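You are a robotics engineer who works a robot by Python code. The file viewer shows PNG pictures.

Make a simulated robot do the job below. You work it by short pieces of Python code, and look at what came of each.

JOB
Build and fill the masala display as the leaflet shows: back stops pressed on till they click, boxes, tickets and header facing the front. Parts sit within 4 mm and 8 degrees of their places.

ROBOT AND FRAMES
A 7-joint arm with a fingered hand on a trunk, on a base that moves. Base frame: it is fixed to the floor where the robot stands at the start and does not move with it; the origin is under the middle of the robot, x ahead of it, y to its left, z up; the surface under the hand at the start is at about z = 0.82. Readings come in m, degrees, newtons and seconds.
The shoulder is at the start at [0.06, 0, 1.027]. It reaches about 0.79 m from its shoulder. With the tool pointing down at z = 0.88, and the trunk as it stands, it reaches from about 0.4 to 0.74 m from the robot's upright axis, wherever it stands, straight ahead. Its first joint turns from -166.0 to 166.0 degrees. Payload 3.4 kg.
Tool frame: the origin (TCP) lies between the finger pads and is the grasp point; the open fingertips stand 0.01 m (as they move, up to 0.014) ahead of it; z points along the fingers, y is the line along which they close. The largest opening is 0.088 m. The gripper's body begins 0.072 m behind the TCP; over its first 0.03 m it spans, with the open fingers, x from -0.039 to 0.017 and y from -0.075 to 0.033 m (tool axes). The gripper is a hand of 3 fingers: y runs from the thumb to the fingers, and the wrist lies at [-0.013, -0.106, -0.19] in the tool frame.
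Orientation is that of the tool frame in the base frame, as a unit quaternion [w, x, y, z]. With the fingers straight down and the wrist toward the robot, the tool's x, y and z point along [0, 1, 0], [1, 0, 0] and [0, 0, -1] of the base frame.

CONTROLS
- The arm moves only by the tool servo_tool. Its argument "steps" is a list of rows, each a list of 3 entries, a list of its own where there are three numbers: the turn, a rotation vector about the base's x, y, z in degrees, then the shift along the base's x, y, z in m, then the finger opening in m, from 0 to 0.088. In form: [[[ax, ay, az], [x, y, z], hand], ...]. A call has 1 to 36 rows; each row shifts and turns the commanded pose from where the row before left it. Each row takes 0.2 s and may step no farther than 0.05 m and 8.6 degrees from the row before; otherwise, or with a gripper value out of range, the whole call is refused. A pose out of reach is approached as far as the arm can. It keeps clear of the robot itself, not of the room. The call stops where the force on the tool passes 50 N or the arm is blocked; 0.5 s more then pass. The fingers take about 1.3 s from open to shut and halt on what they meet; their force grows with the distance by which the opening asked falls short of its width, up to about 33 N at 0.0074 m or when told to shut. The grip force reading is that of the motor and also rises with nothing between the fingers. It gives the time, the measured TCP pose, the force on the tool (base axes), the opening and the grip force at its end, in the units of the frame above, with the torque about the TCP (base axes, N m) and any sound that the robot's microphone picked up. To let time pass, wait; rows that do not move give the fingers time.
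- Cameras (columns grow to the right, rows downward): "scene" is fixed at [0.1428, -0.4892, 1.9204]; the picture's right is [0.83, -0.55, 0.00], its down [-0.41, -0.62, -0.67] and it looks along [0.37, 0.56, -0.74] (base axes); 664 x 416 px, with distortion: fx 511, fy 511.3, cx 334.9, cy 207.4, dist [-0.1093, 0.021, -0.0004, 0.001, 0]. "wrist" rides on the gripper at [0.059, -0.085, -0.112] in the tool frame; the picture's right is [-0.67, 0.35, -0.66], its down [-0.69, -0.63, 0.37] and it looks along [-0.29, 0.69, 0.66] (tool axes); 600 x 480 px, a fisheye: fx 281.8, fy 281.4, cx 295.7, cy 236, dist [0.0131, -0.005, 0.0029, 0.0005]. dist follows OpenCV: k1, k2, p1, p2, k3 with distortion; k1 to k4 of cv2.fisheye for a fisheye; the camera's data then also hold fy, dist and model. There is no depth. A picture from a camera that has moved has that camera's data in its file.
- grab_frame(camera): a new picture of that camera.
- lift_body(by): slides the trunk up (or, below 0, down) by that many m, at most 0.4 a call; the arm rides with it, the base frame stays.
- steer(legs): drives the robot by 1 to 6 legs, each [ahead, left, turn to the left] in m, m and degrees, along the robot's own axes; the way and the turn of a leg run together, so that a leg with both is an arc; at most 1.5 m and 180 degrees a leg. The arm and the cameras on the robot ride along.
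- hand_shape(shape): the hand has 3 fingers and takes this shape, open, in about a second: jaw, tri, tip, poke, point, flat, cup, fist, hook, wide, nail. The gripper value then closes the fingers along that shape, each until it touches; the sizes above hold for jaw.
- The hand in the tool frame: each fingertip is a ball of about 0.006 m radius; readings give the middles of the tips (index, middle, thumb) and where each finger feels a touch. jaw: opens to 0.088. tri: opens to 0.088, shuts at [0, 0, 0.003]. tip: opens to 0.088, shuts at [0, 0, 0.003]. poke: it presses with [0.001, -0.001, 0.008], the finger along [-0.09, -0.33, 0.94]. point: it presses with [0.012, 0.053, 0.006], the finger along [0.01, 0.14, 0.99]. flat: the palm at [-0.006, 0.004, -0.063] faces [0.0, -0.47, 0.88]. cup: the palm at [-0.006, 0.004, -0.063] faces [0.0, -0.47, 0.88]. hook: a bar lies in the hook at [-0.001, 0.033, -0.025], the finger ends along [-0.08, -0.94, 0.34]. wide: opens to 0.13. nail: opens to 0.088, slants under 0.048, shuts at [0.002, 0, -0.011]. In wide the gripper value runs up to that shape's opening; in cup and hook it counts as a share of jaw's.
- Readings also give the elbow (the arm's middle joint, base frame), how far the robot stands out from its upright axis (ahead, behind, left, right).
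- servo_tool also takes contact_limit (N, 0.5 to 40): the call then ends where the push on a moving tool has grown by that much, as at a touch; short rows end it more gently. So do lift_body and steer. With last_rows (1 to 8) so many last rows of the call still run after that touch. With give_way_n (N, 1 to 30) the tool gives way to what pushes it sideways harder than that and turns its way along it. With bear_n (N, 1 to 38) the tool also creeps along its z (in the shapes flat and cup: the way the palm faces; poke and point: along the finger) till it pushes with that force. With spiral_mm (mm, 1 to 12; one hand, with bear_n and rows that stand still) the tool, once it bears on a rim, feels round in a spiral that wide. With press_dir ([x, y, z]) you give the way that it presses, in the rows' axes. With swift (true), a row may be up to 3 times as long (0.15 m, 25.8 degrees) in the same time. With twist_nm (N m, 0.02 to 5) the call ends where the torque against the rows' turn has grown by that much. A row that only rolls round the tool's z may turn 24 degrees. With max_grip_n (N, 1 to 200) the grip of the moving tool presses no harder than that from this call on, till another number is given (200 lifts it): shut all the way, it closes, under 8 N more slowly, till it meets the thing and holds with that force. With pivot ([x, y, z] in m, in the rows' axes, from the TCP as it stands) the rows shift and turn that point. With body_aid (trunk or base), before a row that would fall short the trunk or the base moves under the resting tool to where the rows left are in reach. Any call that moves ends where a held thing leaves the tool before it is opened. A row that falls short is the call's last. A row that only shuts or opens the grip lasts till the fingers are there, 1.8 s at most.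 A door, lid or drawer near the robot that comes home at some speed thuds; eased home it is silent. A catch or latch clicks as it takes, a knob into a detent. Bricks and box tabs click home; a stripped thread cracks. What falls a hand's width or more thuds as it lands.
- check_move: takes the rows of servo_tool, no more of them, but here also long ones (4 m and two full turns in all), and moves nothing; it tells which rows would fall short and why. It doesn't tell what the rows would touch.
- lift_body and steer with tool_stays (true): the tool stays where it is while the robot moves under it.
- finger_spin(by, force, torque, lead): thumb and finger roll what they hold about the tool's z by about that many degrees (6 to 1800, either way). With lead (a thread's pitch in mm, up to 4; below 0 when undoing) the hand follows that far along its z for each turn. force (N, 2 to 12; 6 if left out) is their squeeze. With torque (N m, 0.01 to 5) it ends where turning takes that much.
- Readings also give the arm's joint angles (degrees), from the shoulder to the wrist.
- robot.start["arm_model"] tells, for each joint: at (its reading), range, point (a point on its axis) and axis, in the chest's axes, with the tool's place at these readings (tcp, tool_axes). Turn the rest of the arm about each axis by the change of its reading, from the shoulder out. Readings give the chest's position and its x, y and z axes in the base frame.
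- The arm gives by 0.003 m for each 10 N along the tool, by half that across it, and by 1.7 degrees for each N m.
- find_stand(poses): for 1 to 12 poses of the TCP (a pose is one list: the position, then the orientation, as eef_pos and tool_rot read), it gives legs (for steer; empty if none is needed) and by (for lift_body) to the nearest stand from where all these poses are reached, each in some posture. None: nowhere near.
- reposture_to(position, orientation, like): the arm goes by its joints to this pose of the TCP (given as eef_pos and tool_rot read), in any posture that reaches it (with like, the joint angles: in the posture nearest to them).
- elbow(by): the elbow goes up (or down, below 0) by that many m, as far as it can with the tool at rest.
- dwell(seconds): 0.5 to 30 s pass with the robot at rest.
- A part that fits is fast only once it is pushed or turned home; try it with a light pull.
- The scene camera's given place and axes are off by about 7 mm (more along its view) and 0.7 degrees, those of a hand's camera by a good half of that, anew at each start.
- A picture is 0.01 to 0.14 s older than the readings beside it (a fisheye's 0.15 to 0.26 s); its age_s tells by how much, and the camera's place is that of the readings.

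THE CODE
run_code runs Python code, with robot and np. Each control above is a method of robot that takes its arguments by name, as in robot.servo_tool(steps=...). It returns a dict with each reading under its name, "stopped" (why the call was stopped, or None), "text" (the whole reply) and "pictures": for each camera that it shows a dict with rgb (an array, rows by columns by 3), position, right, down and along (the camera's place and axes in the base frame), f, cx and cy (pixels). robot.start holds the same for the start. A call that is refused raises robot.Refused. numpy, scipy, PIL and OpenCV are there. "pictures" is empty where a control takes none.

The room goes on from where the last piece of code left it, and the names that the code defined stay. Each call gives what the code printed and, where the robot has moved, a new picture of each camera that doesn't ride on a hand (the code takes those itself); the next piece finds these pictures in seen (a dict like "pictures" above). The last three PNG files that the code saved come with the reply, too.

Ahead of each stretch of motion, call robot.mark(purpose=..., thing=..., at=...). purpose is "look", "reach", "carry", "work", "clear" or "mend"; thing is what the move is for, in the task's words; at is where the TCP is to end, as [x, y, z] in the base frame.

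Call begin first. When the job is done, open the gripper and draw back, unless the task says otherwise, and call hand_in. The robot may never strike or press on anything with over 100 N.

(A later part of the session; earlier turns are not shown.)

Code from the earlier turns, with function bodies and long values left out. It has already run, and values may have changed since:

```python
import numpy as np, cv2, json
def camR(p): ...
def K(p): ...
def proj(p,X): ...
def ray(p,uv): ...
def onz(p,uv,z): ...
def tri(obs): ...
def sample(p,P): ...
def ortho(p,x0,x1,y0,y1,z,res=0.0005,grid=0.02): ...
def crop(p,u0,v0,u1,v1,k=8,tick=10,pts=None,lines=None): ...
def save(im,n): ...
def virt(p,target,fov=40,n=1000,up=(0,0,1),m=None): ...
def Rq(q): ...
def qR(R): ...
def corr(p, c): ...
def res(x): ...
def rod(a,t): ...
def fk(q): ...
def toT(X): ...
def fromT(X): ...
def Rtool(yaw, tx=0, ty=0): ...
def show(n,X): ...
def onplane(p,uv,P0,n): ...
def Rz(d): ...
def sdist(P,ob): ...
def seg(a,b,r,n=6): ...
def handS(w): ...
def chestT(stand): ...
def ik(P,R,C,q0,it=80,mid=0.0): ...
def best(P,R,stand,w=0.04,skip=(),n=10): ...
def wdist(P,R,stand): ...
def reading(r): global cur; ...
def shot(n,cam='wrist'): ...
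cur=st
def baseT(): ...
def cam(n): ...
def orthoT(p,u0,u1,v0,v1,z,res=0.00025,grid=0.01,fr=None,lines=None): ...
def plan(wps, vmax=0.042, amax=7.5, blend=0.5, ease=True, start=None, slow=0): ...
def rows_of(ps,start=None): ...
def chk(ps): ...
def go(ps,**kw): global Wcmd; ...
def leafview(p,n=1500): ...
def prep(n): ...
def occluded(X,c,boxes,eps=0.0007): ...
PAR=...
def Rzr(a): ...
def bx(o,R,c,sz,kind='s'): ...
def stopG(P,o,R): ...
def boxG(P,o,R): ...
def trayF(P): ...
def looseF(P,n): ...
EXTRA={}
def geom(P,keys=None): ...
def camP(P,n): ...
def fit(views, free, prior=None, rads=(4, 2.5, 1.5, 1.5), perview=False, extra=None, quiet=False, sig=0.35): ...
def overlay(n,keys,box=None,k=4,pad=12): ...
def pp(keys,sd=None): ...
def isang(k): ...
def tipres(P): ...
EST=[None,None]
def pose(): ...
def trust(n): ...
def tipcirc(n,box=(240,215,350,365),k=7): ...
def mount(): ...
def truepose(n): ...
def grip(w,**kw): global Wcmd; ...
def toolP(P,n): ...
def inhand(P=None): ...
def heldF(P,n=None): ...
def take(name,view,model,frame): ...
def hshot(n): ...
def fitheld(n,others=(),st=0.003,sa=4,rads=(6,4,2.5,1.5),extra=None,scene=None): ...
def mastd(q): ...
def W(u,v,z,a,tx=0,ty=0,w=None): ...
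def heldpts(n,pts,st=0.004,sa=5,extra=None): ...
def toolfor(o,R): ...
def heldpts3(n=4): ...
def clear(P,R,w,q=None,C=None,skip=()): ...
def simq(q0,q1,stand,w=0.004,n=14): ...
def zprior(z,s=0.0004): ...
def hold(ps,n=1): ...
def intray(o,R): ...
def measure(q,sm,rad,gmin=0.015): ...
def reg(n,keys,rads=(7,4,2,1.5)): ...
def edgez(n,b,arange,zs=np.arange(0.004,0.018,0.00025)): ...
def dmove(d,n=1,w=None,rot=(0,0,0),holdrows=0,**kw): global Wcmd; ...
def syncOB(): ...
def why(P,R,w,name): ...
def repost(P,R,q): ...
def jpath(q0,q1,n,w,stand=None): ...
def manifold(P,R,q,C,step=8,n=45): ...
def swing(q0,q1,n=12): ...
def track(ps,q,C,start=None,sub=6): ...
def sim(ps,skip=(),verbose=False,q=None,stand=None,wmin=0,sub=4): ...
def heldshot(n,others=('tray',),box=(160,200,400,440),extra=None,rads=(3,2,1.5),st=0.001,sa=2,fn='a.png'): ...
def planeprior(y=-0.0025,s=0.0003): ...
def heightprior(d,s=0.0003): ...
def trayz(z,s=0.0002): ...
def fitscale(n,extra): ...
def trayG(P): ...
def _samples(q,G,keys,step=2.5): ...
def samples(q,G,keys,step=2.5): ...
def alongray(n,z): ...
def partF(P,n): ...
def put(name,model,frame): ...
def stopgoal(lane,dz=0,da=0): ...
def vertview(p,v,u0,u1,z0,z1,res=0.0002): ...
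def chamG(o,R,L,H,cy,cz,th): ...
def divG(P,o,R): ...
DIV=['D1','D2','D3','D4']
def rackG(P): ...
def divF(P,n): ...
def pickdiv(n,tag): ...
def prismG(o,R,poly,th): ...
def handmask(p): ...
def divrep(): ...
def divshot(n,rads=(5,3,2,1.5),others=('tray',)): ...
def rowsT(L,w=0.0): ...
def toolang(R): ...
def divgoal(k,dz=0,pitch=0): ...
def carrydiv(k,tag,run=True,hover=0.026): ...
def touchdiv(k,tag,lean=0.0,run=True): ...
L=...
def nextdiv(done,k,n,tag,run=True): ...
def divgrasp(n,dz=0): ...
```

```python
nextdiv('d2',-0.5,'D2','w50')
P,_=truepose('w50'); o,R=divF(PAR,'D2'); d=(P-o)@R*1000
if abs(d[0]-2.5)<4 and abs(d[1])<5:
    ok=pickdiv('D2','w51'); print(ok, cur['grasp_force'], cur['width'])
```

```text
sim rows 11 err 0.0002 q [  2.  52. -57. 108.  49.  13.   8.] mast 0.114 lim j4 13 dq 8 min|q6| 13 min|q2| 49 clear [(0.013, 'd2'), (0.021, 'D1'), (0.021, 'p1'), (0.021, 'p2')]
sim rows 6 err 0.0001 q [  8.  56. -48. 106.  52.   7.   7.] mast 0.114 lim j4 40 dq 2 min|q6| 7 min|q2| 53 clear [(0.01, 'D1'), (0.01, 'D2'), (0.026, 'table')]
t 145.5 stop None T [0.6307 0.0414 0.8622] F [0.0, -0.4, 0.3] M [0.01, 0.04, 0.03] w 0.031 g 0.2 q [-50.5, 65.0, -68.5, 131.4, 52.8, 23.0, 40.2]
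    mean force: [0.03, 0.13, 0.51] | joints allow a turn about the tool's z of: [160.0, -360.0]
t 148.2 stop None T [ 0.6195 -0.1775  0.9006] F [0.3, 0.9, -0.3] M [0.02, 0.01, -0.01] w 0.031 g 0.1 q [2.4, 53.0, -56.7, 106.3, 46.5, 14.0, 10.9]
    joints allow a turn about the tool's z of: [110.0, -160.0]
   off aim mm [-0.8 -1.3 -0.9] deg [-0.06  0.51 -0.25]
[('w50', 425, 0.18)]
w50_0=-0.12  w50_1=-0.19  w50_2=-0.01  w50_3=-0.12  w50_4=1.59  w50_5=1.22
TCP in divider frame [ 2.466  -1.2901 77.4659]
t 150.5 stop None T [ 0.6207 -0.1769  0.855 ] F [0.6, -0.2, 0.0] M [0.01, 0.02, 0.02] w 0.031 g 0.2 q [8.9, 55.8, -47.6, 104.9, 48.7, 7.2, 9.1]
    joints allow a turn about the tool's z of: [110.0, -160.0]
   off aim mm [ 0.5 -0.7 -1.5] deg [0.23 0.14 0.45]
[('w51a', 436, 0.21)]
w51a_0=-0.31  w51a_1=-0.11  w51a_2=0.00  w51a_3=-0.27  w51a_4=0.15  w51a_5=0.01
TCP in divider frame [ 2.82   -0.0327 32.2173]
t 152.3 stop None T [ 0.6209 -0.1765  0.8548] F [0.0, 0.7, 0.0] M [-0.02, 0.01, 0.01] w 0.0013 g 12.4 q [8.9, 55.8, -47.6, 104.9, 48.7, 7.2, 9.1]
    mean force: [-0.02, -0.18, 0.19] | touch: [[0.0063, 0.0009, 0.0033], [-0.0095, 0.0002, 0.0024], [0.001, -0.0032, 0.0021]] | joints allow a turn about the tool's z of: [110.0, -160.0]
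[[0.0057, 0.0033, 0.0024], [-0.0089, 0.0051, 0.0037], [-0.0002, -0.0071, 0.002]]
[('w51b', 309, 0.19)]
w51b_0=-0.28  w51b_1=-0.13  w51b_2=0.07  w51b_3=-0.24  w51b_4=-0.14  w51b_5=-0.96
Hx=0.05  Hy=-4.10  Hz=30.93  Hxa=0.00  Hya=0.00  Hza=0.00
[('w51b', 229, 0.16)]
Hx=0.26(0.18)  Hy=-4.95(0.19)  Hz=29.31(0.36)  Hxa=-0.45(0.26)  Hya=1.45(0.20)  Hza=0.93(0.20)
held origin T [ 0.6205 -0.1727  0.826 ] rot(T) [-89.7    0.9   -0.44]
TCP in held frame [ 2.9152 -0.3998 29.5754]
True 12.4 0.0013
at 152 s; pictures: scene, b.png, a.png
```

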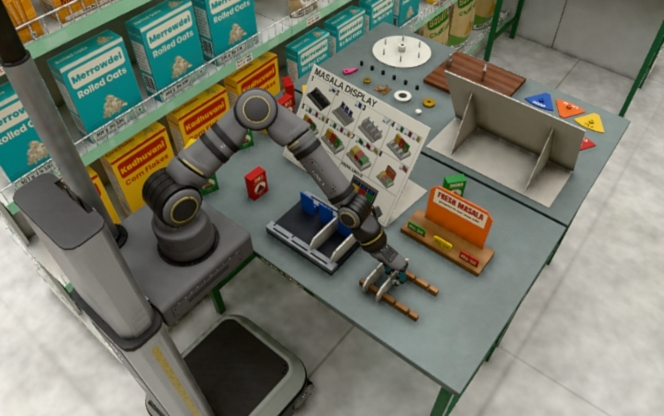

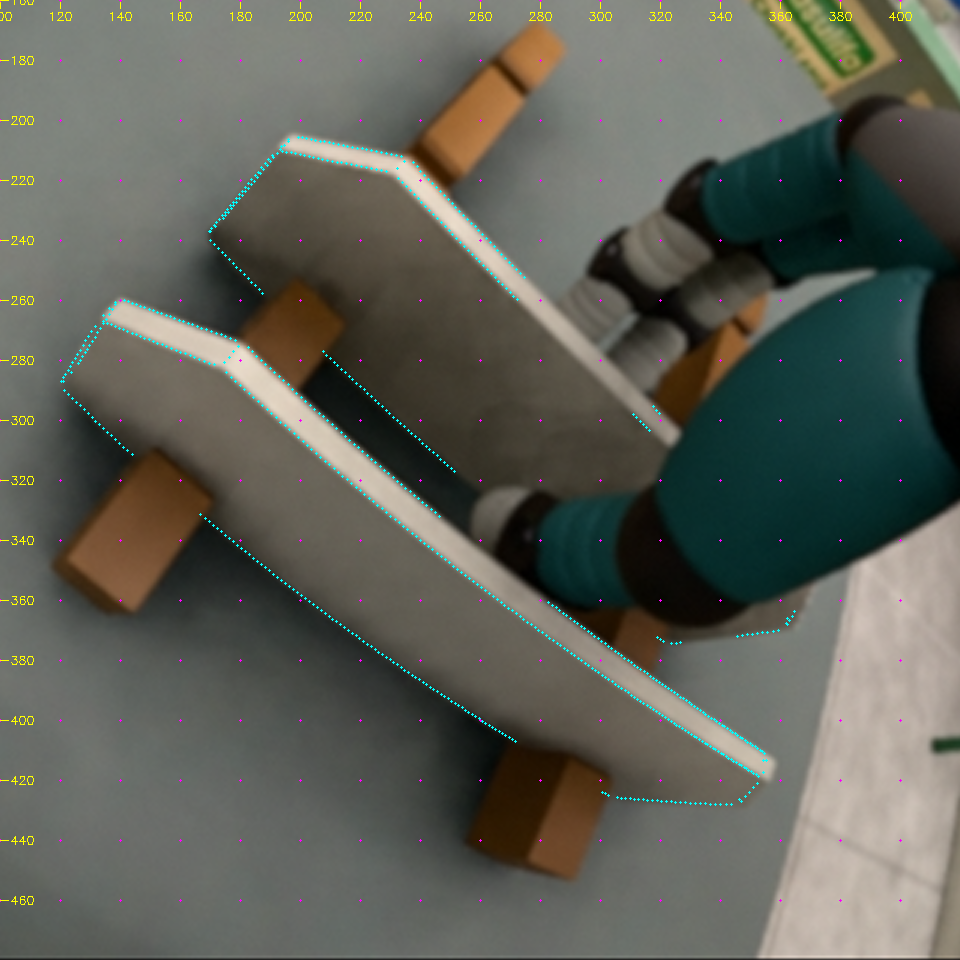

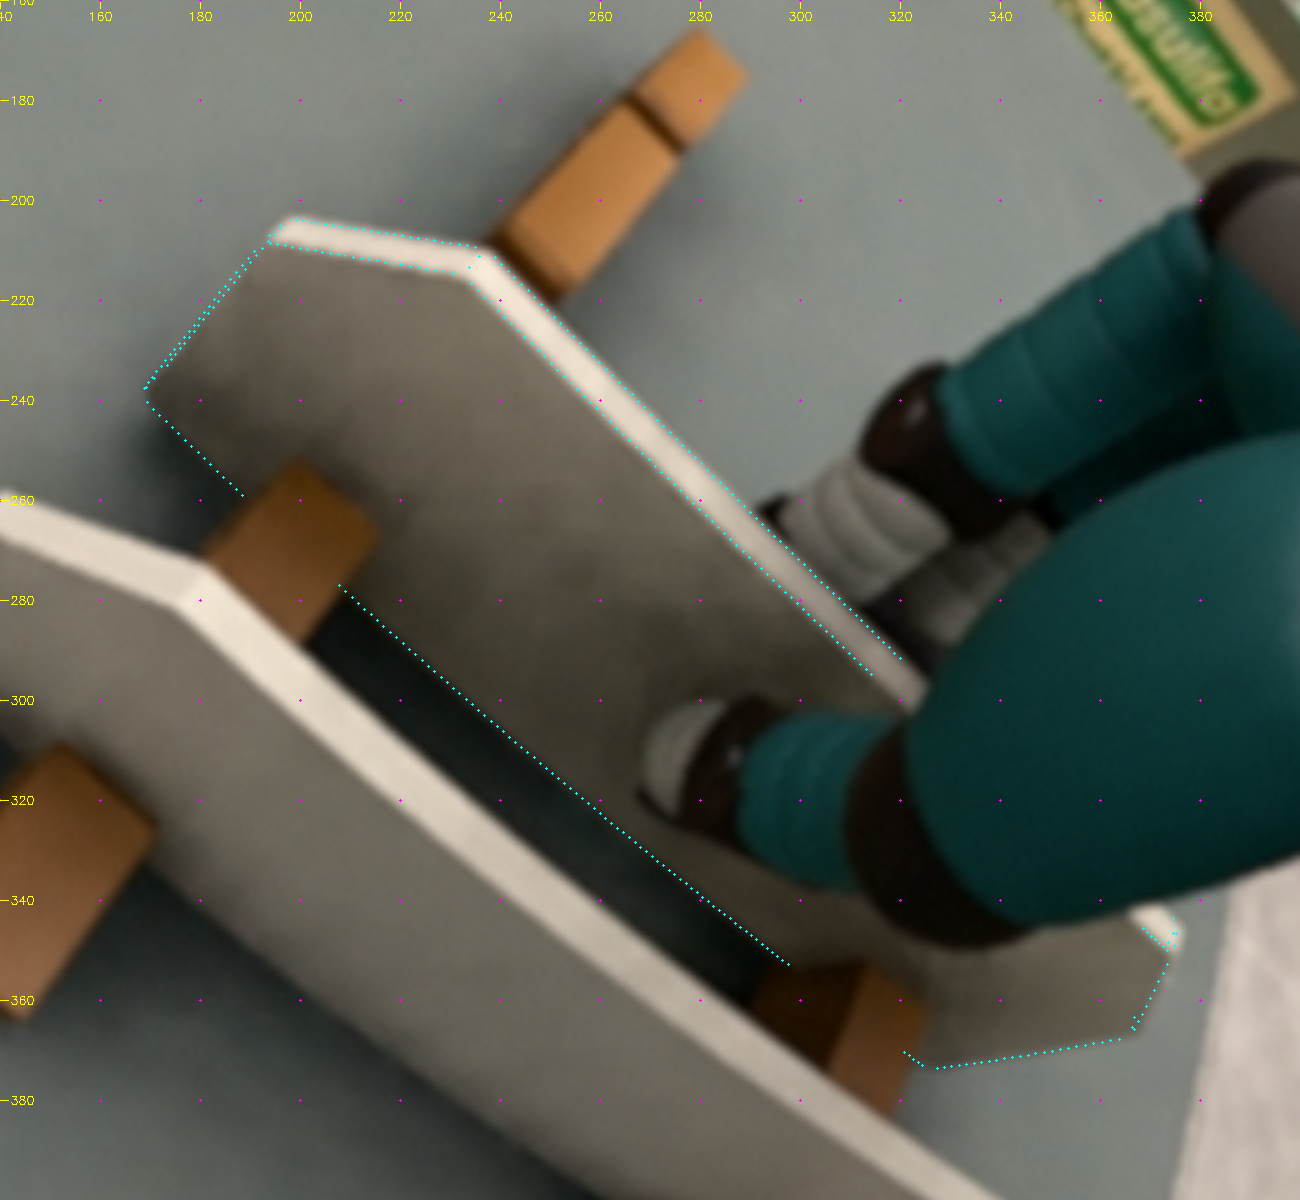

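```python
trust('w51b'); carrydiv(0.5,'w52',run=False); print('--- 1.5'); carrydiv(1.5,'w52',run=False)
```

```text
sim rows 5 err 0.0 q [  5.  53. -52. 107.  47.  10.   9.] mast 0.114 lim j4 40 dq 1 min|q6| 7 min|q2| 53 clear [(0.01, 'H-table'), (0.02, 'D1'), (0.031, 'table'), (0.034, 'H-D1')]
sim rows 12 err 0.0001 q [-78.  66. -90. 139.  42.  40.  49.] mast 0.088 lim j4 8 dq 9 min|q6| 10 min|q2| 48 clear [(0.02, 'H-p2'), (0.021, 'H-p1'), (0.022, 'H-D1'), (0.024, 'H-p3')]
sim rows 6 err 0.0001 q [-72.  68. -76. 138.  50.  31.  51.] mast 0.089 lim j4 8 dq 3 min|q6| 31 min|q2| 66 clear [(0.01, 'H-p3'), (0.01, 'H-railB'), (0.01, 'H-railF'), (0.011, 'H-p2')]
--- 1.5
sim rows 5 err 0.0 q [  5.  53. -52. 107.  47.  10.   9.] mast 0.114 lim j4 40 dq 1 min|q6| 7 min|q2| 53 clear [(0.01, 'H-table'), (0.02, 'D1'), (0.031, 'table'), (0.034, 'H-D1')]
sim rows 14 err 0.0002 q [-91.  72. -91. 137.  41.  51.  60.] mast 0.06 lim j4 8 dq 9 min|q6| 10 min|q2| 48 clear [(0.016, 'H-p1'), (0.019, 'H-p2'), (0.021, 'H-D1'), (0.023, 'H-p3')]
sim rows 6 err 0.0001 q [-87.  74. -78. 137.  49.  43.  63.] mast 0.062 lim j4 9 dq 3 min|q6| 43 min|q2| 72 clear [(0.01, 'H-p3'), (0.01, 'H-railB'), (0.01, 'H-railF'), (0.021, 'p3')]
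at 152 s; pictures: none, as the robot has not moved
```

```python
e=carrydiv(0.5,'w52'); print(np.round(toolang(pose()[1]),1))
```

```text
sim rows 5 err 0.0 q [  5.  53. -52. 107.  47.  10.   9.] mast 0.114 lim j4 40 dq 1 min|q6| 7 min|q2| 53 clear [(0.01, 'H-table'), (0.02, 'D1'), (0.031, 'table'), (0.034, 'H-D1')]
sim rows 12 err 0.0001 q [-78.  66. -90. 139.  42.  40.  49.] mast 0.088 lim j4 8 dq 9 min|q6| 10 min|q2| 48 clear [(0.02, 'H-p2'), (0.021, 'H-p1'), (0.022, 'H-D1'), (0.024, 'H-p3')]
sim rows 6 err 0.0001 q [-72.  68. -76. 138.  50.  31.  51.] mast 0.089 lim j4 8 dq 3 min|q6| 31 min|q2| 66 clear [(0.01, 'H-p3'), (0.01, 'H-railB'), (0.01, 'H-railF'), (0.011, 'H-p2')]
t 153.8 stop None T [ 0.6211 -0.1774  0.8779] F [0.1, 0.8, -0.1] M [0.0, 0.02, -0.01] w 0.0003 g 12.1 q [5.8, 53.8, -51.9, 105.7, 47.3, 10.6, 9.9]
    touch: [[0.0063, -0.0002, 0.0033], [-0.0096, 0.0011, 0.0019], [-0.0005, -0.0028, 0.0019]] | joints allow a turn about the tool's z of: [110.0, -160.0]
   off aim mm [ 0.8 -1.3 -1.7] deg [0.29 0.13 0.18]
t 158.3 stop None T [0.6298 0.1069 0.8886] F [0.7, -1.0, 0.4] M [-0.04, 0.02, -0.06] w 0.0001 g 11.9 q [-72.0, 68.6, -76.0, 137.6, 51.3, 31.5, 50.6]
    mean force: [-0.23, -0.11, -0.38] | touch: [[0.0091, -0.0023, 0.0031], [-0.0104, 0.0019, 0.0031], [0.0008, -0.0035, 0.0016]] | joints allow a turn about the tool's z of: [160.0, -20.0]
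   off aim mm [0.1 0.7 0.7] deg [-0.17 -0.06 -0.1 ]
[('w52', 611, 0.2)]
w52_0=0.05  w52_1=-0.09  w52_2=0.00  w52_3=0.24  w52_4=0.54  w52_5=-0.63
[('w52', 228, 0.17)]
Hx=0.94(0.22)  Hy=-6.14(0.22)  Hz=28.38(0.38)  Hxa=0.49(0.29)  Hya=4.03(0.22)  Hza=6.64(0.19)
held origin T [0.6305 0.1114 0.8604] rot(T) [-84.27   2.27   1.18]
back end [67.3 41.8 40.9] front end [-66.3  28.5  38.1] lean -2.38
[-88.7   4.2   0.6]
at 158 s; pictures: scene, a.png
```

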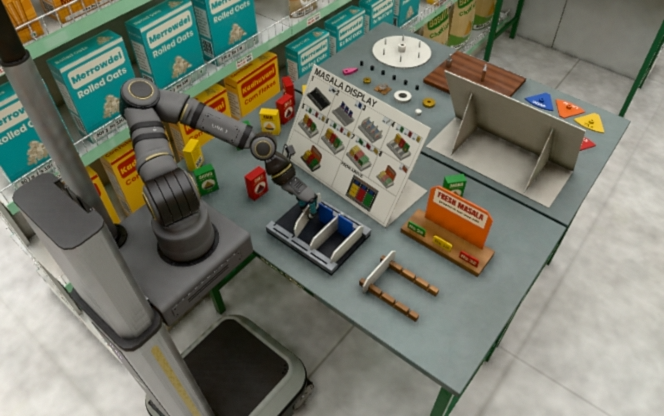

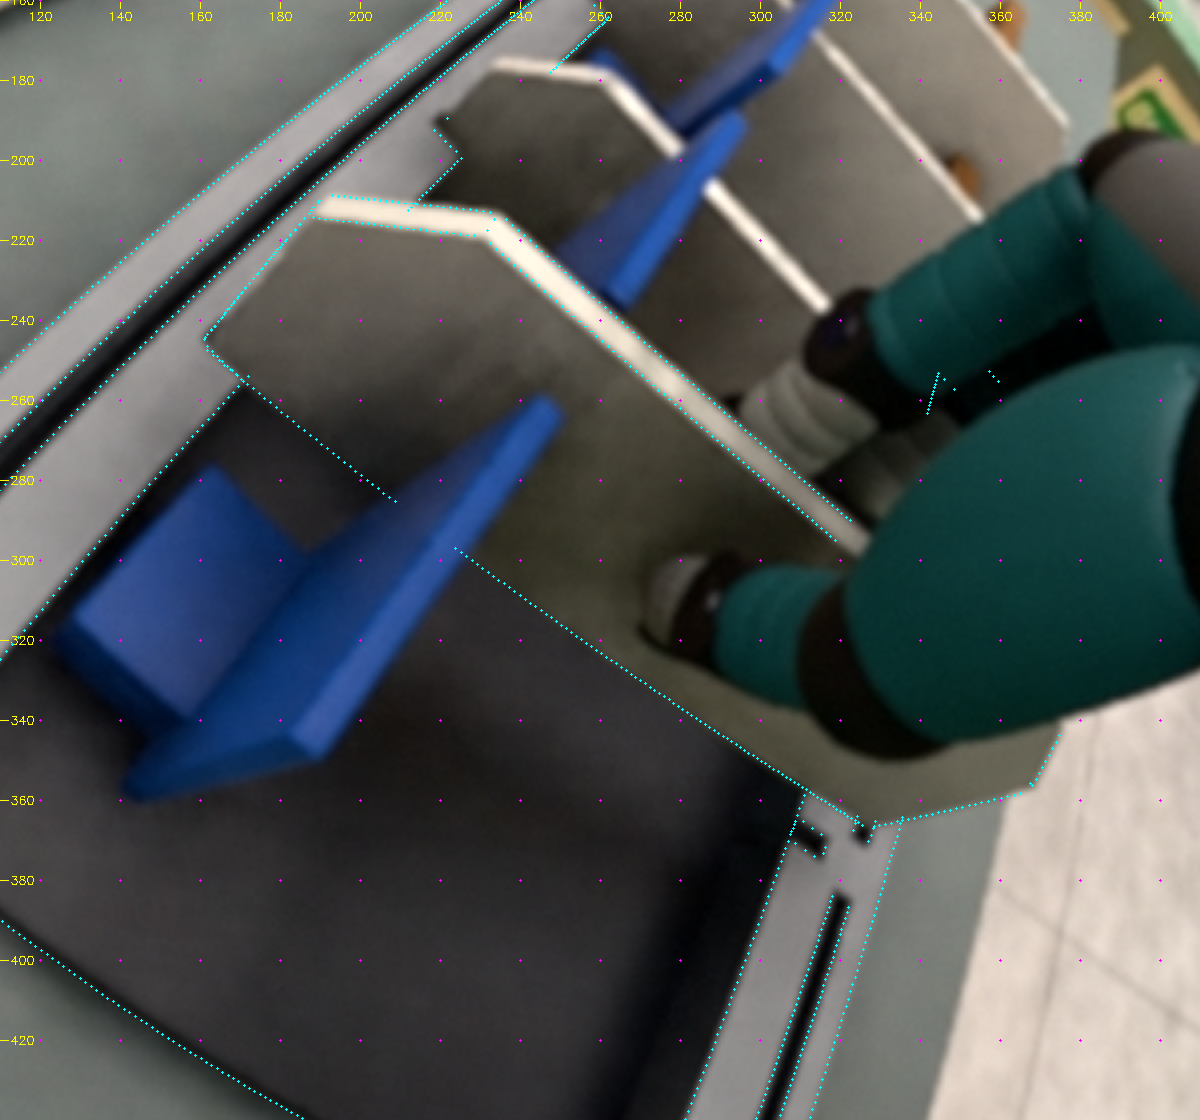

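```python
e=touchdiv(0.5,'w53')
```

```text
sim rows 8 err 0.0001 q [-72.  76. -74. 134.  50.  38.  60.] mast 0.096 lim j4 9 dq 3 min|q6| 32 min|q2| 70 clear [(-0.001, 'H-railB'), (-0.001, 'H-railF'), (0.007, 'H-p3'), (0.011, 'H-p2')]
t 160.7 stop stopped in row 9: the force on the tool changed by as much as was asked; the commanded pose now lies on the row's line, as far along as the tool got T [0.63   0.106  0.8792] F [-0.5, 1.3, 0.6] M [0.01, -0.02, -0.04] w 0.0005 g 11.5 q [-71.4, 75.3, -74.2, 133.5, 50.1, 37.6, 59.6]
    touch: [[0.001, 0.0001, 0.0037], [-0.0093, 0.0015, 0.0029], [-0.0011, -0.0039, 0.0021]] | joints allow a turn about the tool's z of: [150.0, -30.0] | stopped in row 9: the force on the tool changed by as much as was asked; the commanded pose now lies on the row's line, as far along as the tool got
   off aim mm [ 0.9 -0.3  3.5] deg [ 0.11 -0.12 -0.07]
[('w53', 636, 0.22)]
w53_0=0.03  w53_1=-0.08  w53_2=0.00  w53_3=0.32  w53_4=-1.39  w53_5=-0.66
[('w53', 232, 0.17)]
Hx=-1.14(0.22)  Hy=-5.42(0.22)  Hz=27.92(0.38)  Hxa=0.53(0.28)  Hya=1.80(0.22)  Hza=3.17(0.20)
held origin T [0.6287 0.1087 0.85  ] rot(T) [-93.56  -2.17   0.32]
back end [65.6 28.3 29.5] front end [-68.4  36.7  28.8] lean 2.18
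at 161 s; pictures: scene, a.png
```

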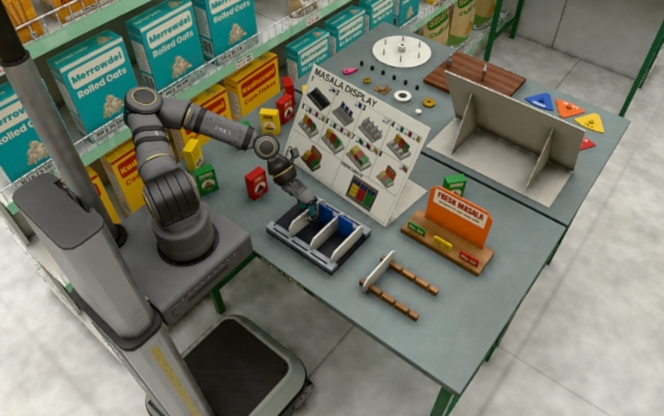

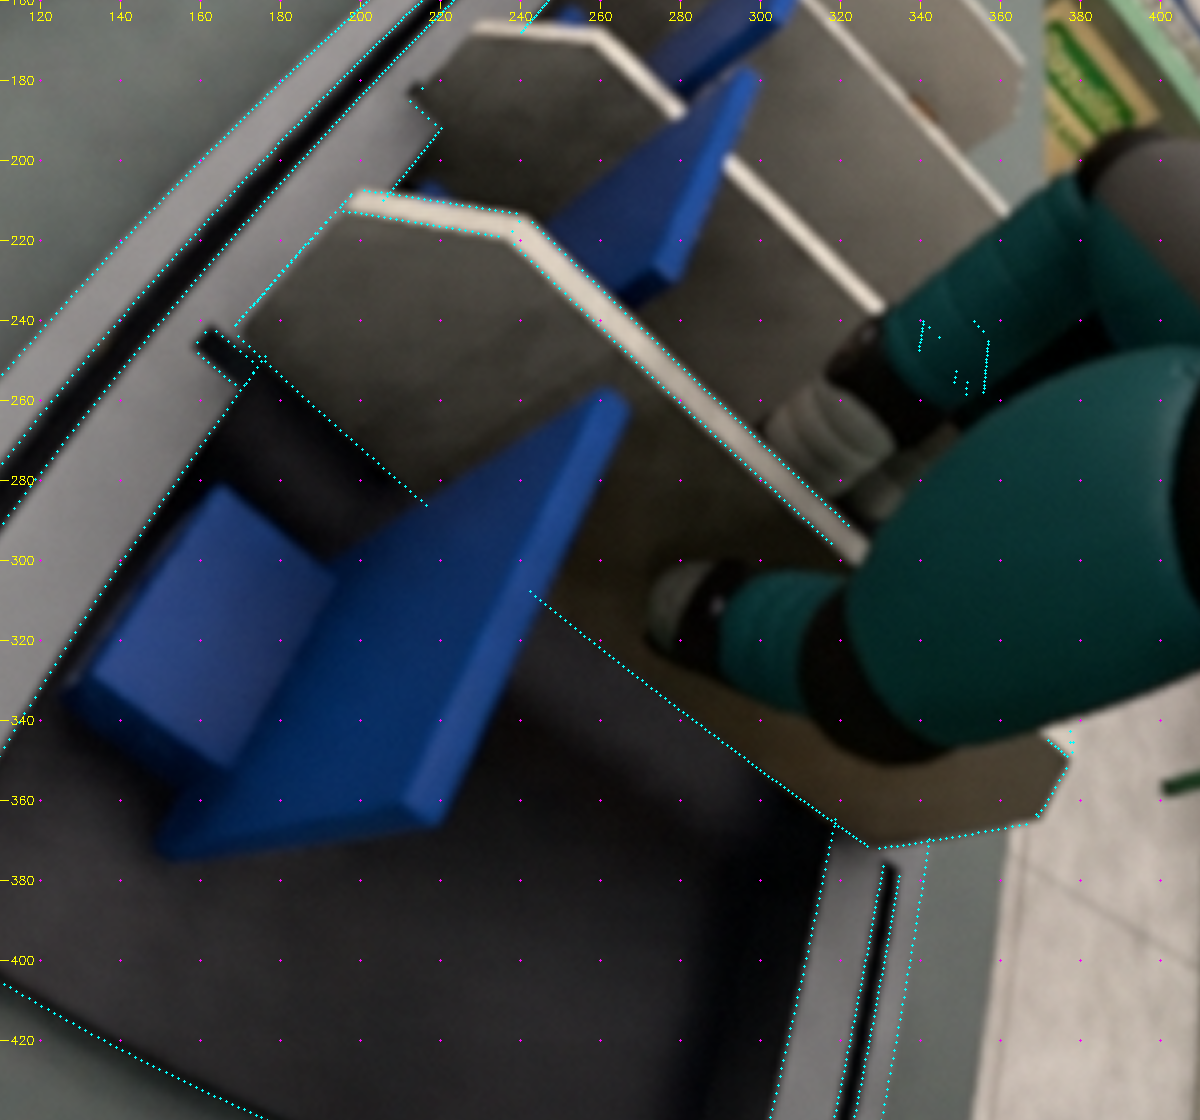

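```python
robot.mark(purpose='work',thing='divider',at=list(toolfor(*divgoal(0.5))[0]))
L=[((0,0,1.0),(0.0008,0.0005,0))]*2+[((0,0,0.6),(0,0,-0.0003))]*2+[((0,0,0.4),(0,0,-0.0003))]*3+[((0,0,0),(0,0,0))]
r=reading(robot.servo_tool(steps=rowsT(L)))
print(cur['fingertips'])
e=divshot('w54')
```

```text
t 162.4 stop None T [0.631  0.1063 0.878 ] F [-1.0, -0.1, 6.4] M [0.0, -0.01, -0.01] w 0.0001 g 11.7 q [-71.8, 72.9, -73.5, 135.2, 50.9, 33.1, 55.2]
    touch: [[0.0009, 0.0, 0.0024], [-0.0074, 0.0001, 0.0032], [-0.0019, -0.0035, 0.0022]] | joints allow a turn about the tool's z of: [160.0, -30.0]
[[0.0008, 0.0028, 0.003], [-0.009, 0.004, 0.0033], [-0.0006, -0.0082, 0.002]]
[('w54', 611, 0.22)]
w54_0=0.01  w54_1=-0.07  w54_2=-0.08  w54_3=0.56  w54_4=0.09  w54_5=0.05
[('w54', 239, 0.16)]
Hx=-1.36(0.20)  Hy=-5.20(0.20)  Hz=28.04(0.36)  Hxa=0.33(0.26)  Hya=0.75(0.21)  Hza=-0.42(0.20)
held origin T [0.6297 0.109  0.8499] rot(T) [-92.83  -3.06   0.29]
back end [66.7 29.5 29.3] front end [-67.4  36.1  28.7] lean 3.07
at 162 s; pictures: scene, a.png
```

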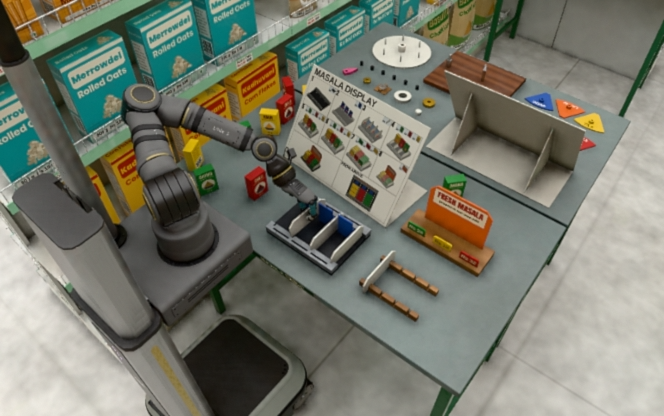

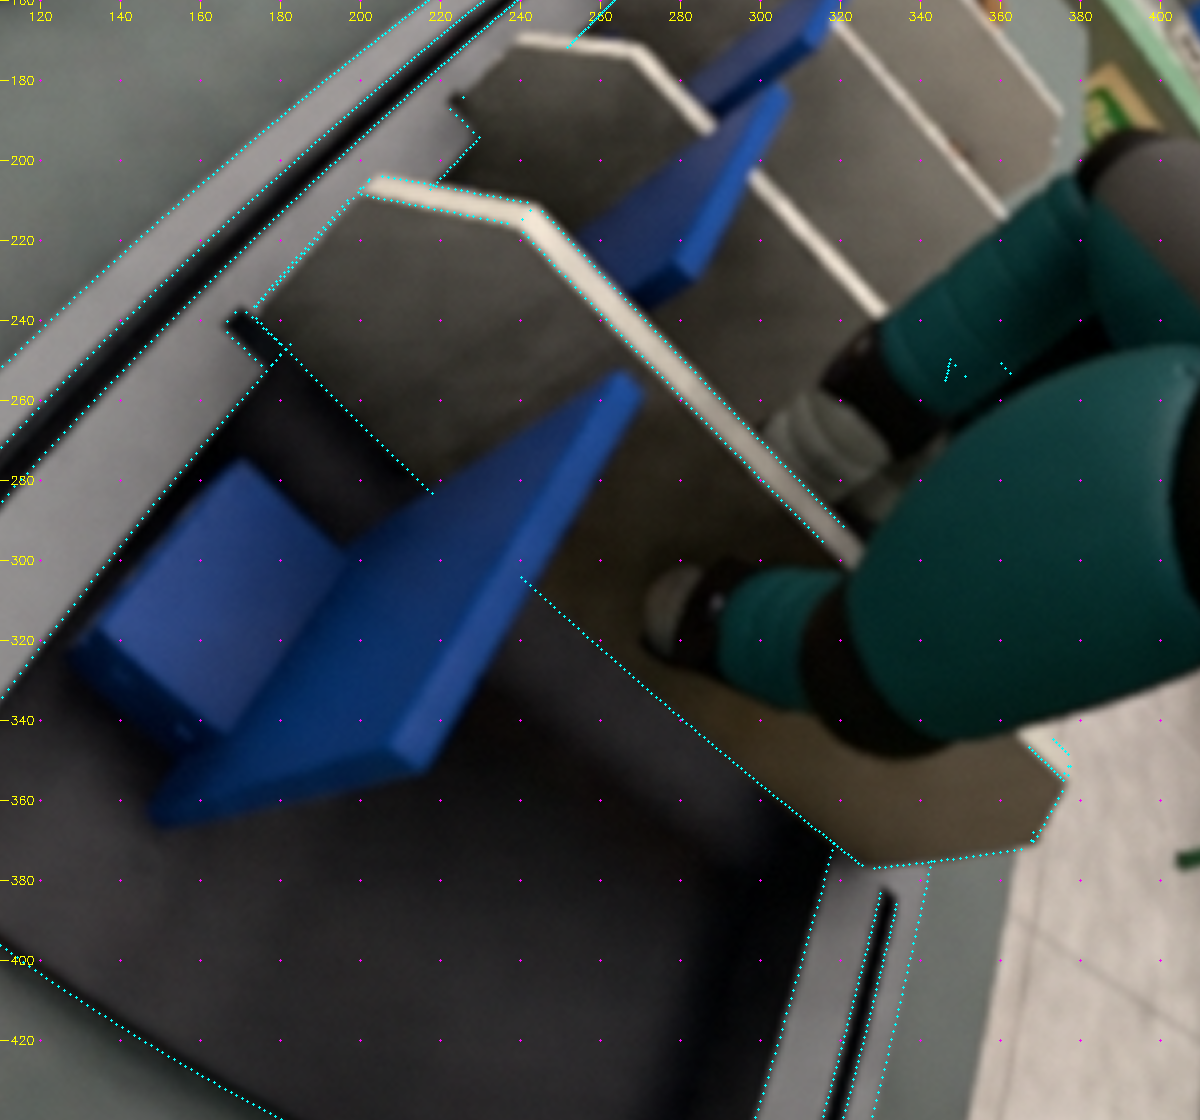

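```python
robot.mark(purpose='work',thing='divider',at=list(toolfor(*divgoal(0.5))[0]))
L=[((0,0,0),(0,0,0))]*2+[((0.25,0,0.45),(0,0,0))]*7+[((0,0,0),(0,0,0))]*2
r=reading(robot.servo_tool(steps=rowsT(L),bear_n=1.0,press_dir=[0,0,-1]))
print(cur['fingertips'])
e=divshot('w55')
```

```text
t 164.9 stop None T [0.6312 0.1065 0.8749] F [-0.6, 0.2, 0.0] M [-0.01, -0.01, -0.01] w 0.0001 g 11.8 q [-70.3, 68.9, -72.6, 136.8, 51.9, 28.8, 50.0]
    mean force: [0.04, 0.0, -0.41] | touch: [[0.0009, -0.0007, 0.0029], [-0.0076, 0.0001, 0.0028], [-0.0027, -0.004, 0.0027]] | joints allow a turn about the tool's z of: [160.0, -20.0]
[[0.0008, 0.0028, 0.003], [-0.009, 0.004, 0.0033], [-0.0026, -0.0084, 0.0022]]
[('w55', 613, 0.22)]
w55_0=0.03  w55_1=-0.14  w55_2=0.02  w55_3=1.99  w55_4=-0.14  w55_5=-0.45
[('w55', 216, 0.2)]
Hx=-2.18(0.22)  Hy=-5.15(0.30)  Hz=28.30(0.39)  Hxa=-1.32(0.27)  Hya=0.23(0.23)  Hza=0.22(0.24)
held origin T [0.629  0.1098 0.8482] rot(T) [-88.91  -1.99  -1.74]
back end [66.  34.8 25.3] front end [-68.2  32.4  29.3] lean 2.02
at 165 s; pictures: scene, a.png
```

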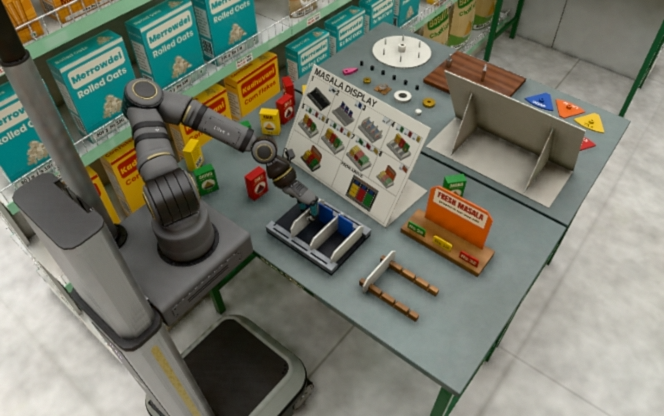

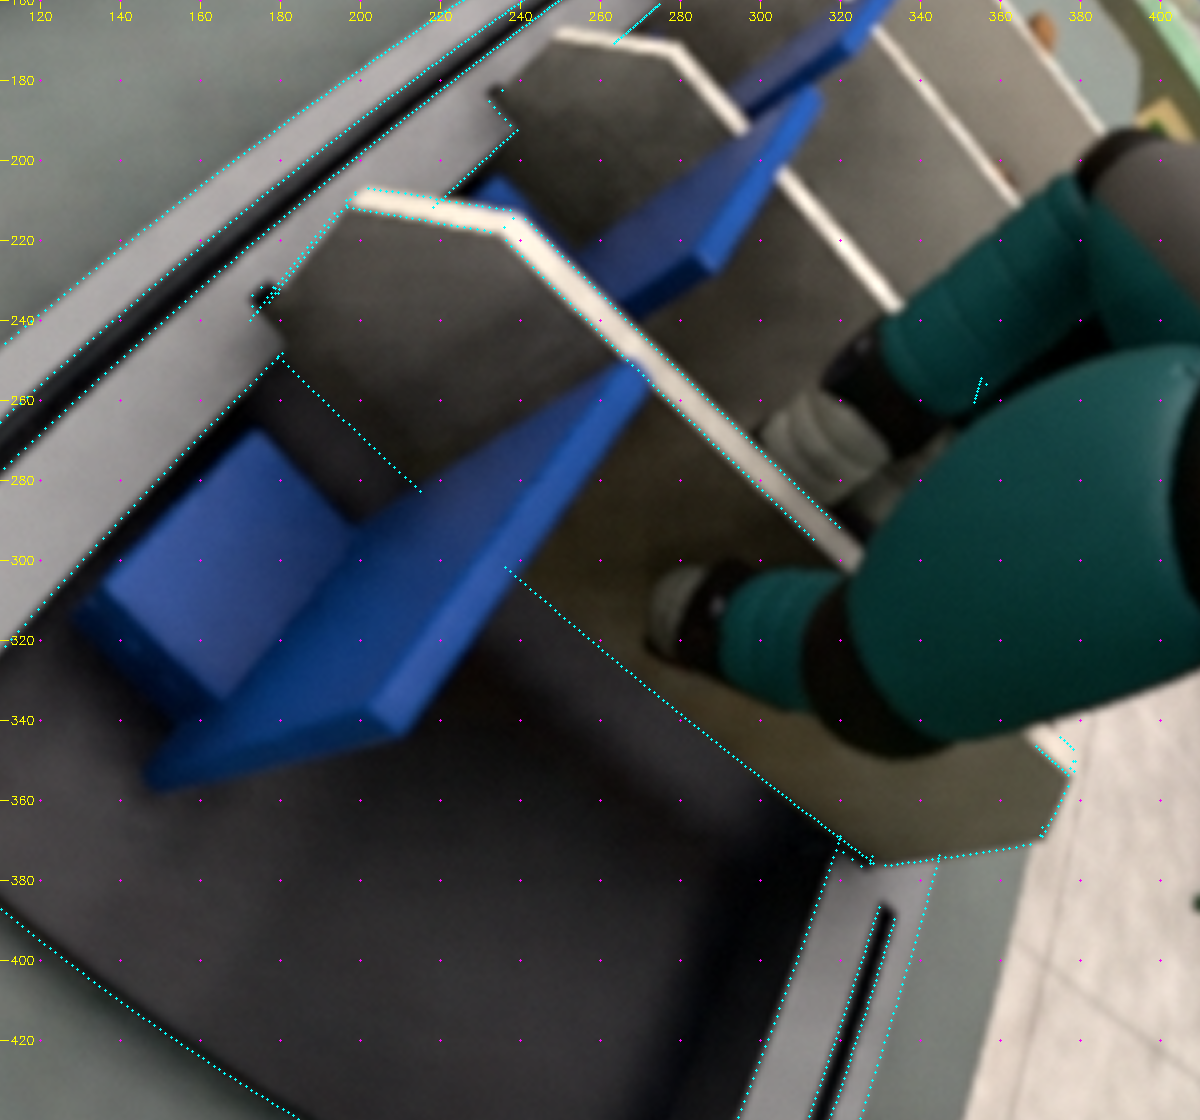

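```python
robot.mark(purpose='work',thing='divider',at=list(toolfor(*divgoal(0.5))[0]))
L=[((0.4,0,-0.5),(0.0012,0.0005,0))]+[((0.3,0,-0.3),(0,0.0003,-0.0004))]*3+[((0,-0.3,0),(0,0,-0.0012))]*3+[((0,0,0),(0,0,-0.003))]*5+[((0,0,0),(0,0,0))]
r=reading(robot.servo_tool(steps=rowsT(L),contact_limit=3.5))
e=divshot('w56')
```

```text
t 167.3 stop stopped in row 9: the force on the tool changed by as much as was asked; the commanded pose now lies on the row's line, as far along as the tool got T [0.6328 0.108  0.8705] F [0.1, -1.3, 2.3] M [0.01, 0.01, -0.05] w 0.0001 g 12.0 q [-69.2, 68.2, -71.6, 136.5, 53.2, 28.3, 50.6]
    touch: [[0.0007, 0.0003, 0.0037], [-0.0082, 0.0, 0.0026], [-0.002, -0.0039, 0.0019]] | joints allow a turn about the tool's z of: [160.0, -20.0] | stopped in row 9: the force on the tool changed by as much as was asked; the commanded pose now lies on the row's line, as far along as the tool got
[('w56', 624, 0.22)]
w56_0=0.05  w56_1=-0.09  w56_2=0.02  w56_3=1.31  w56_4=-1.89  w56_5=-0.81
[('w56', 205, 0.16)]
Hx=-5.57(0.19)  Hy=-4.00(0.25)  Hz=28.38(0.42)  Hxa=-7.53(0.33)  Hya=-0.92(0.21)  Hza=0.22(0.25)
held origin T [0.6273 0.1099 0.8416] rot(T) [-90.16  -1.89  -6.74]
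back end [63.9 33.3 12.8] front end [-69.5  34.2  28.6] lean 1.86
at 167 s; pictures: scene, a.png
```

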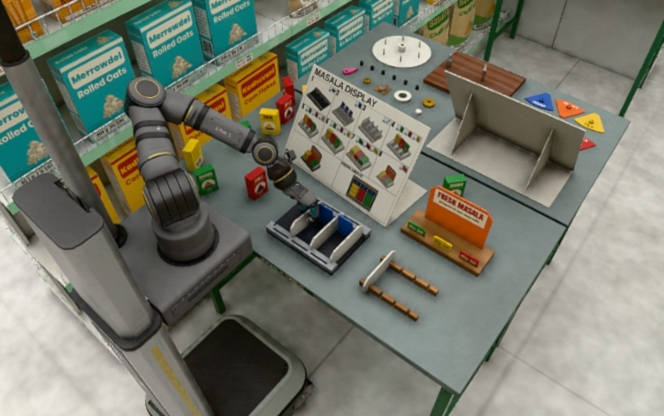

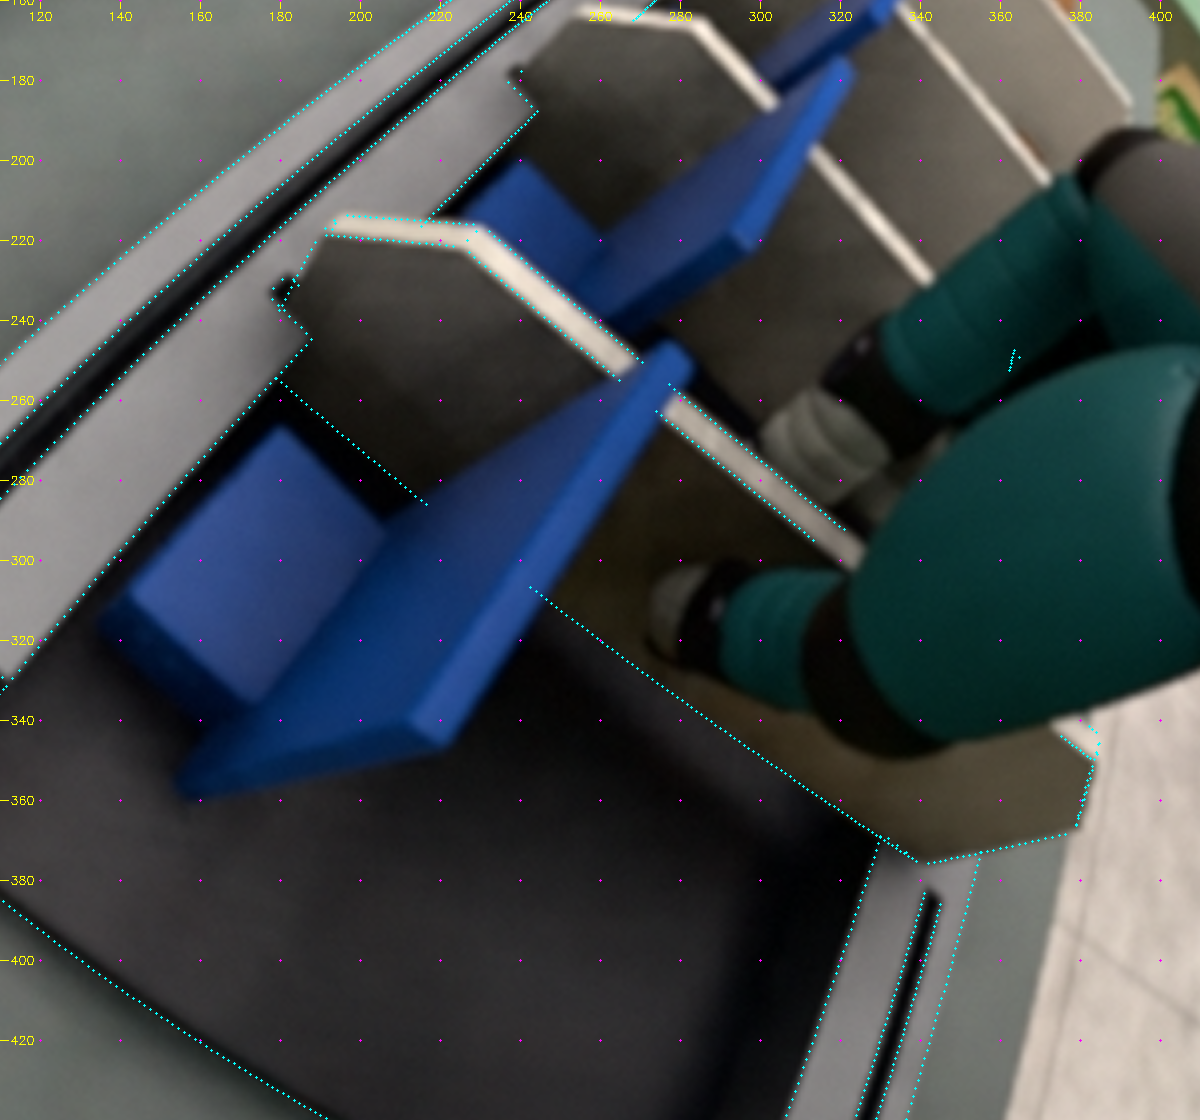

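```python
robot.mark(purpose='work',thing='divider',at=list(toolfor(*divgoal(0.5))[0]))
r=reading(robot.servo_tool(steps=rowsT([((0,-0.4,0),(0.0013,-0.0002,0.0004)),((0,-0.4,0),(0.001,0,0))])))
L=[((0,-0.5,0),(-0.0001,0,-0.0012))]*2+[((0,-0.5,0),(-0.0005,0,-0.0014))]*5+[((0,0,0),(0,0,-0.0015))]*2+[((0,0,0),(0,0,0))]
r=reading(robot.servo_tool(steps=rowsT(L),contact_limit=4.0))
e=divshot('w57')
```

```text
t 168.4 stop None T [0.6339 0.1074 0.8696] F [-0.3, -0.5, -0.1] M [-0.02, 0.0, -0.02] w 0.0001 g 11.9 q [-69.2, 68.1, -71.5, 136.5, 53.6, 27.7, 50.8]
    touch: [[0.0005, -0.0001, 0.0034], [-0.0081, -0.0001, 0.0026], [-0.0018, -0.004, 0.002]] | joints allow a turn about the tool's z of: [160.0, -20.0]
t 170.8 stop stopped in row 10: the force on the tool changed by as much as was asked; the commanded pose now lies on the row's line, as far along as the tool got T [0.633  0.1072 0.8623] F [0.9, -0.8, 0.9] M [0.0, -0.03, -0.03] w 0.0002 g 12.1 q [-68.4, 65.6, -68.6, 139.0, 57.5, 21.4, 49.8]
    touch: [[0.0007, -0.0004, 0.0032], [-0.0094, 0.0003, 0.0029], [-0.0016, -0.0034, 0.0018]] | joints allow a turn about the tool's z of: [170.0, -20.0] | stopped in row 10: the force on the tool changed by as much as was asked; the commanded pose now lies on the row's line, as far along as the tool got
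[('w57', 635, 0.24)]
w57_0=0.08  w57_1=-0.13  w57_2=0.06  w57_3=0.03  w57_4=-1.62  w57_5=-1.04
[('w57', 212, 0.13)]
Hx=-4.06(0.24)  Hy=-3.77(0.27)  Hz=27.73(0.46)  Hxa=-4.48(0.35)  Hya=-1.73(0.23)  Hza=0.95(0.27)
held origin T [0.6307 0.1098 0.8342] rot(T) [-89.67  -2.54   0.48]
back end [67.8 34.  13.8] front end [-66.5  33.2  12.7] lean 2.54
at 171 s; pictures: scene, a.png
```

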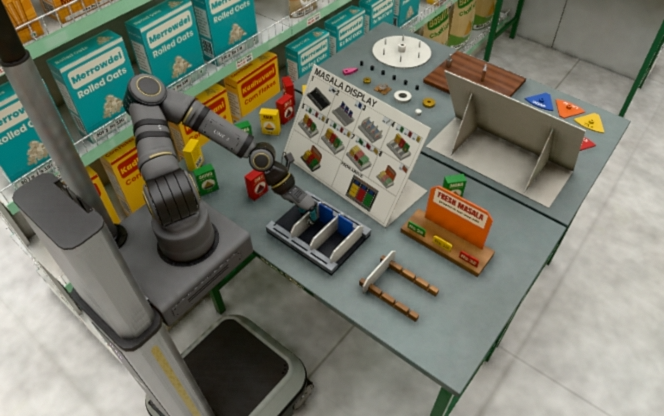

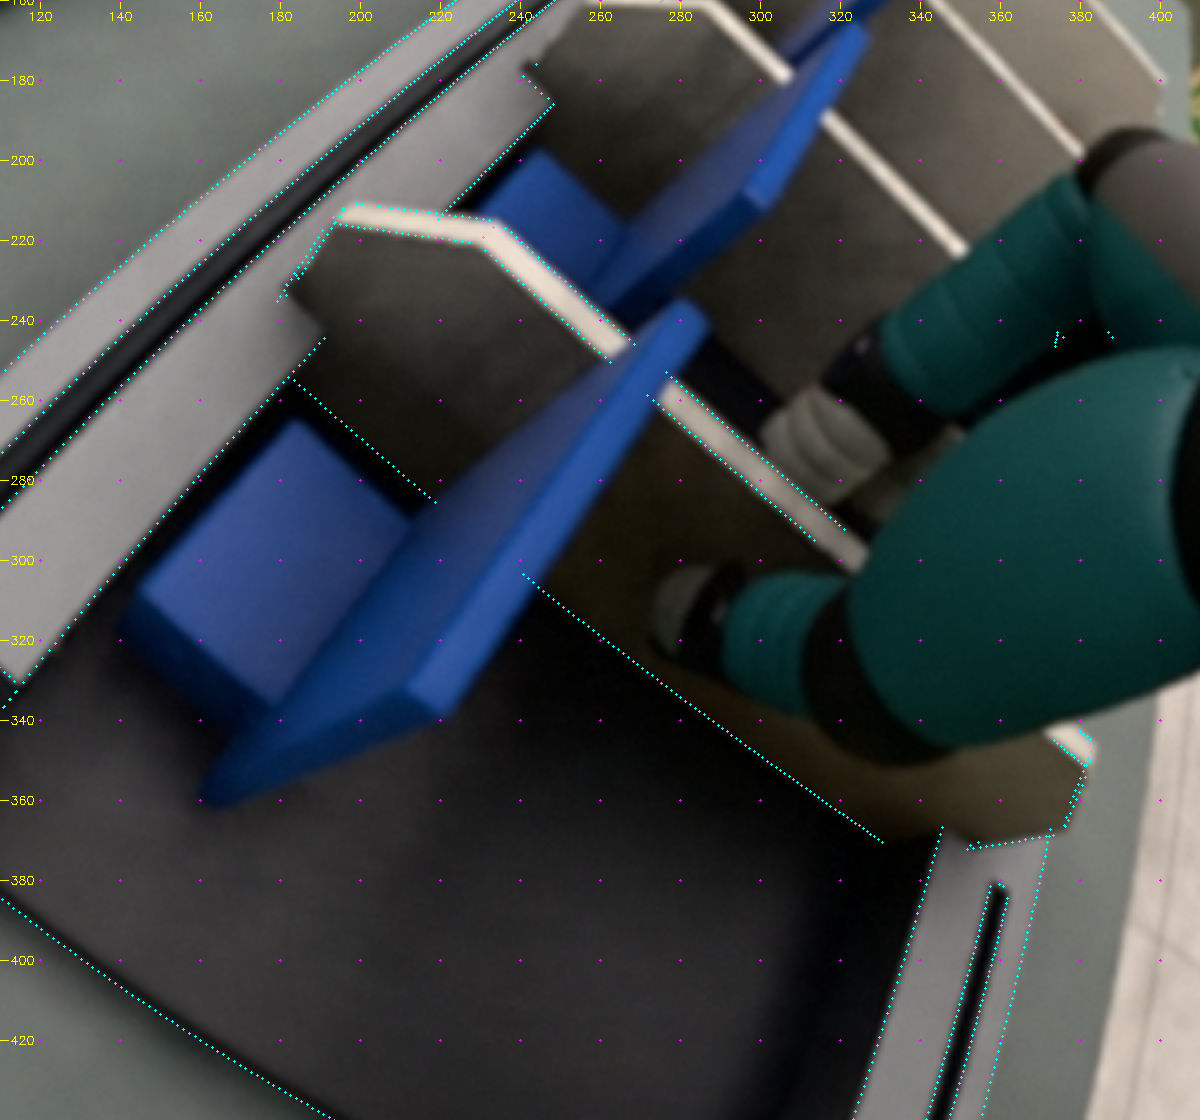

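```python
nextdiv('d3',0.5,'D1','w58',run=False)
```

```text
sim rows 11 err 0.0002 q [ -6.  49. -59. 115.  48.  11.  11.] mast 0.093 lim j4 6 dq 10 min|q6| 11 min|q2| 48 clear [(0.014, 'd3'), (0.017, 'p2'), (0.022, 'D1'), (0.024, 'p3')]
sim rows 6 err 0.0001 q [  1.  52. -49. 114.  50.   4.  10.] mast 0.114 lim j4 32 dq 2 min|q6| 4 min|q2| 50 clear [(0.01, 'D1'), (0.026, 'table'), (0.05, 'p1'), (0.085, 'd1')]
at 171 s; pictures: none, as the robot has not moved
```

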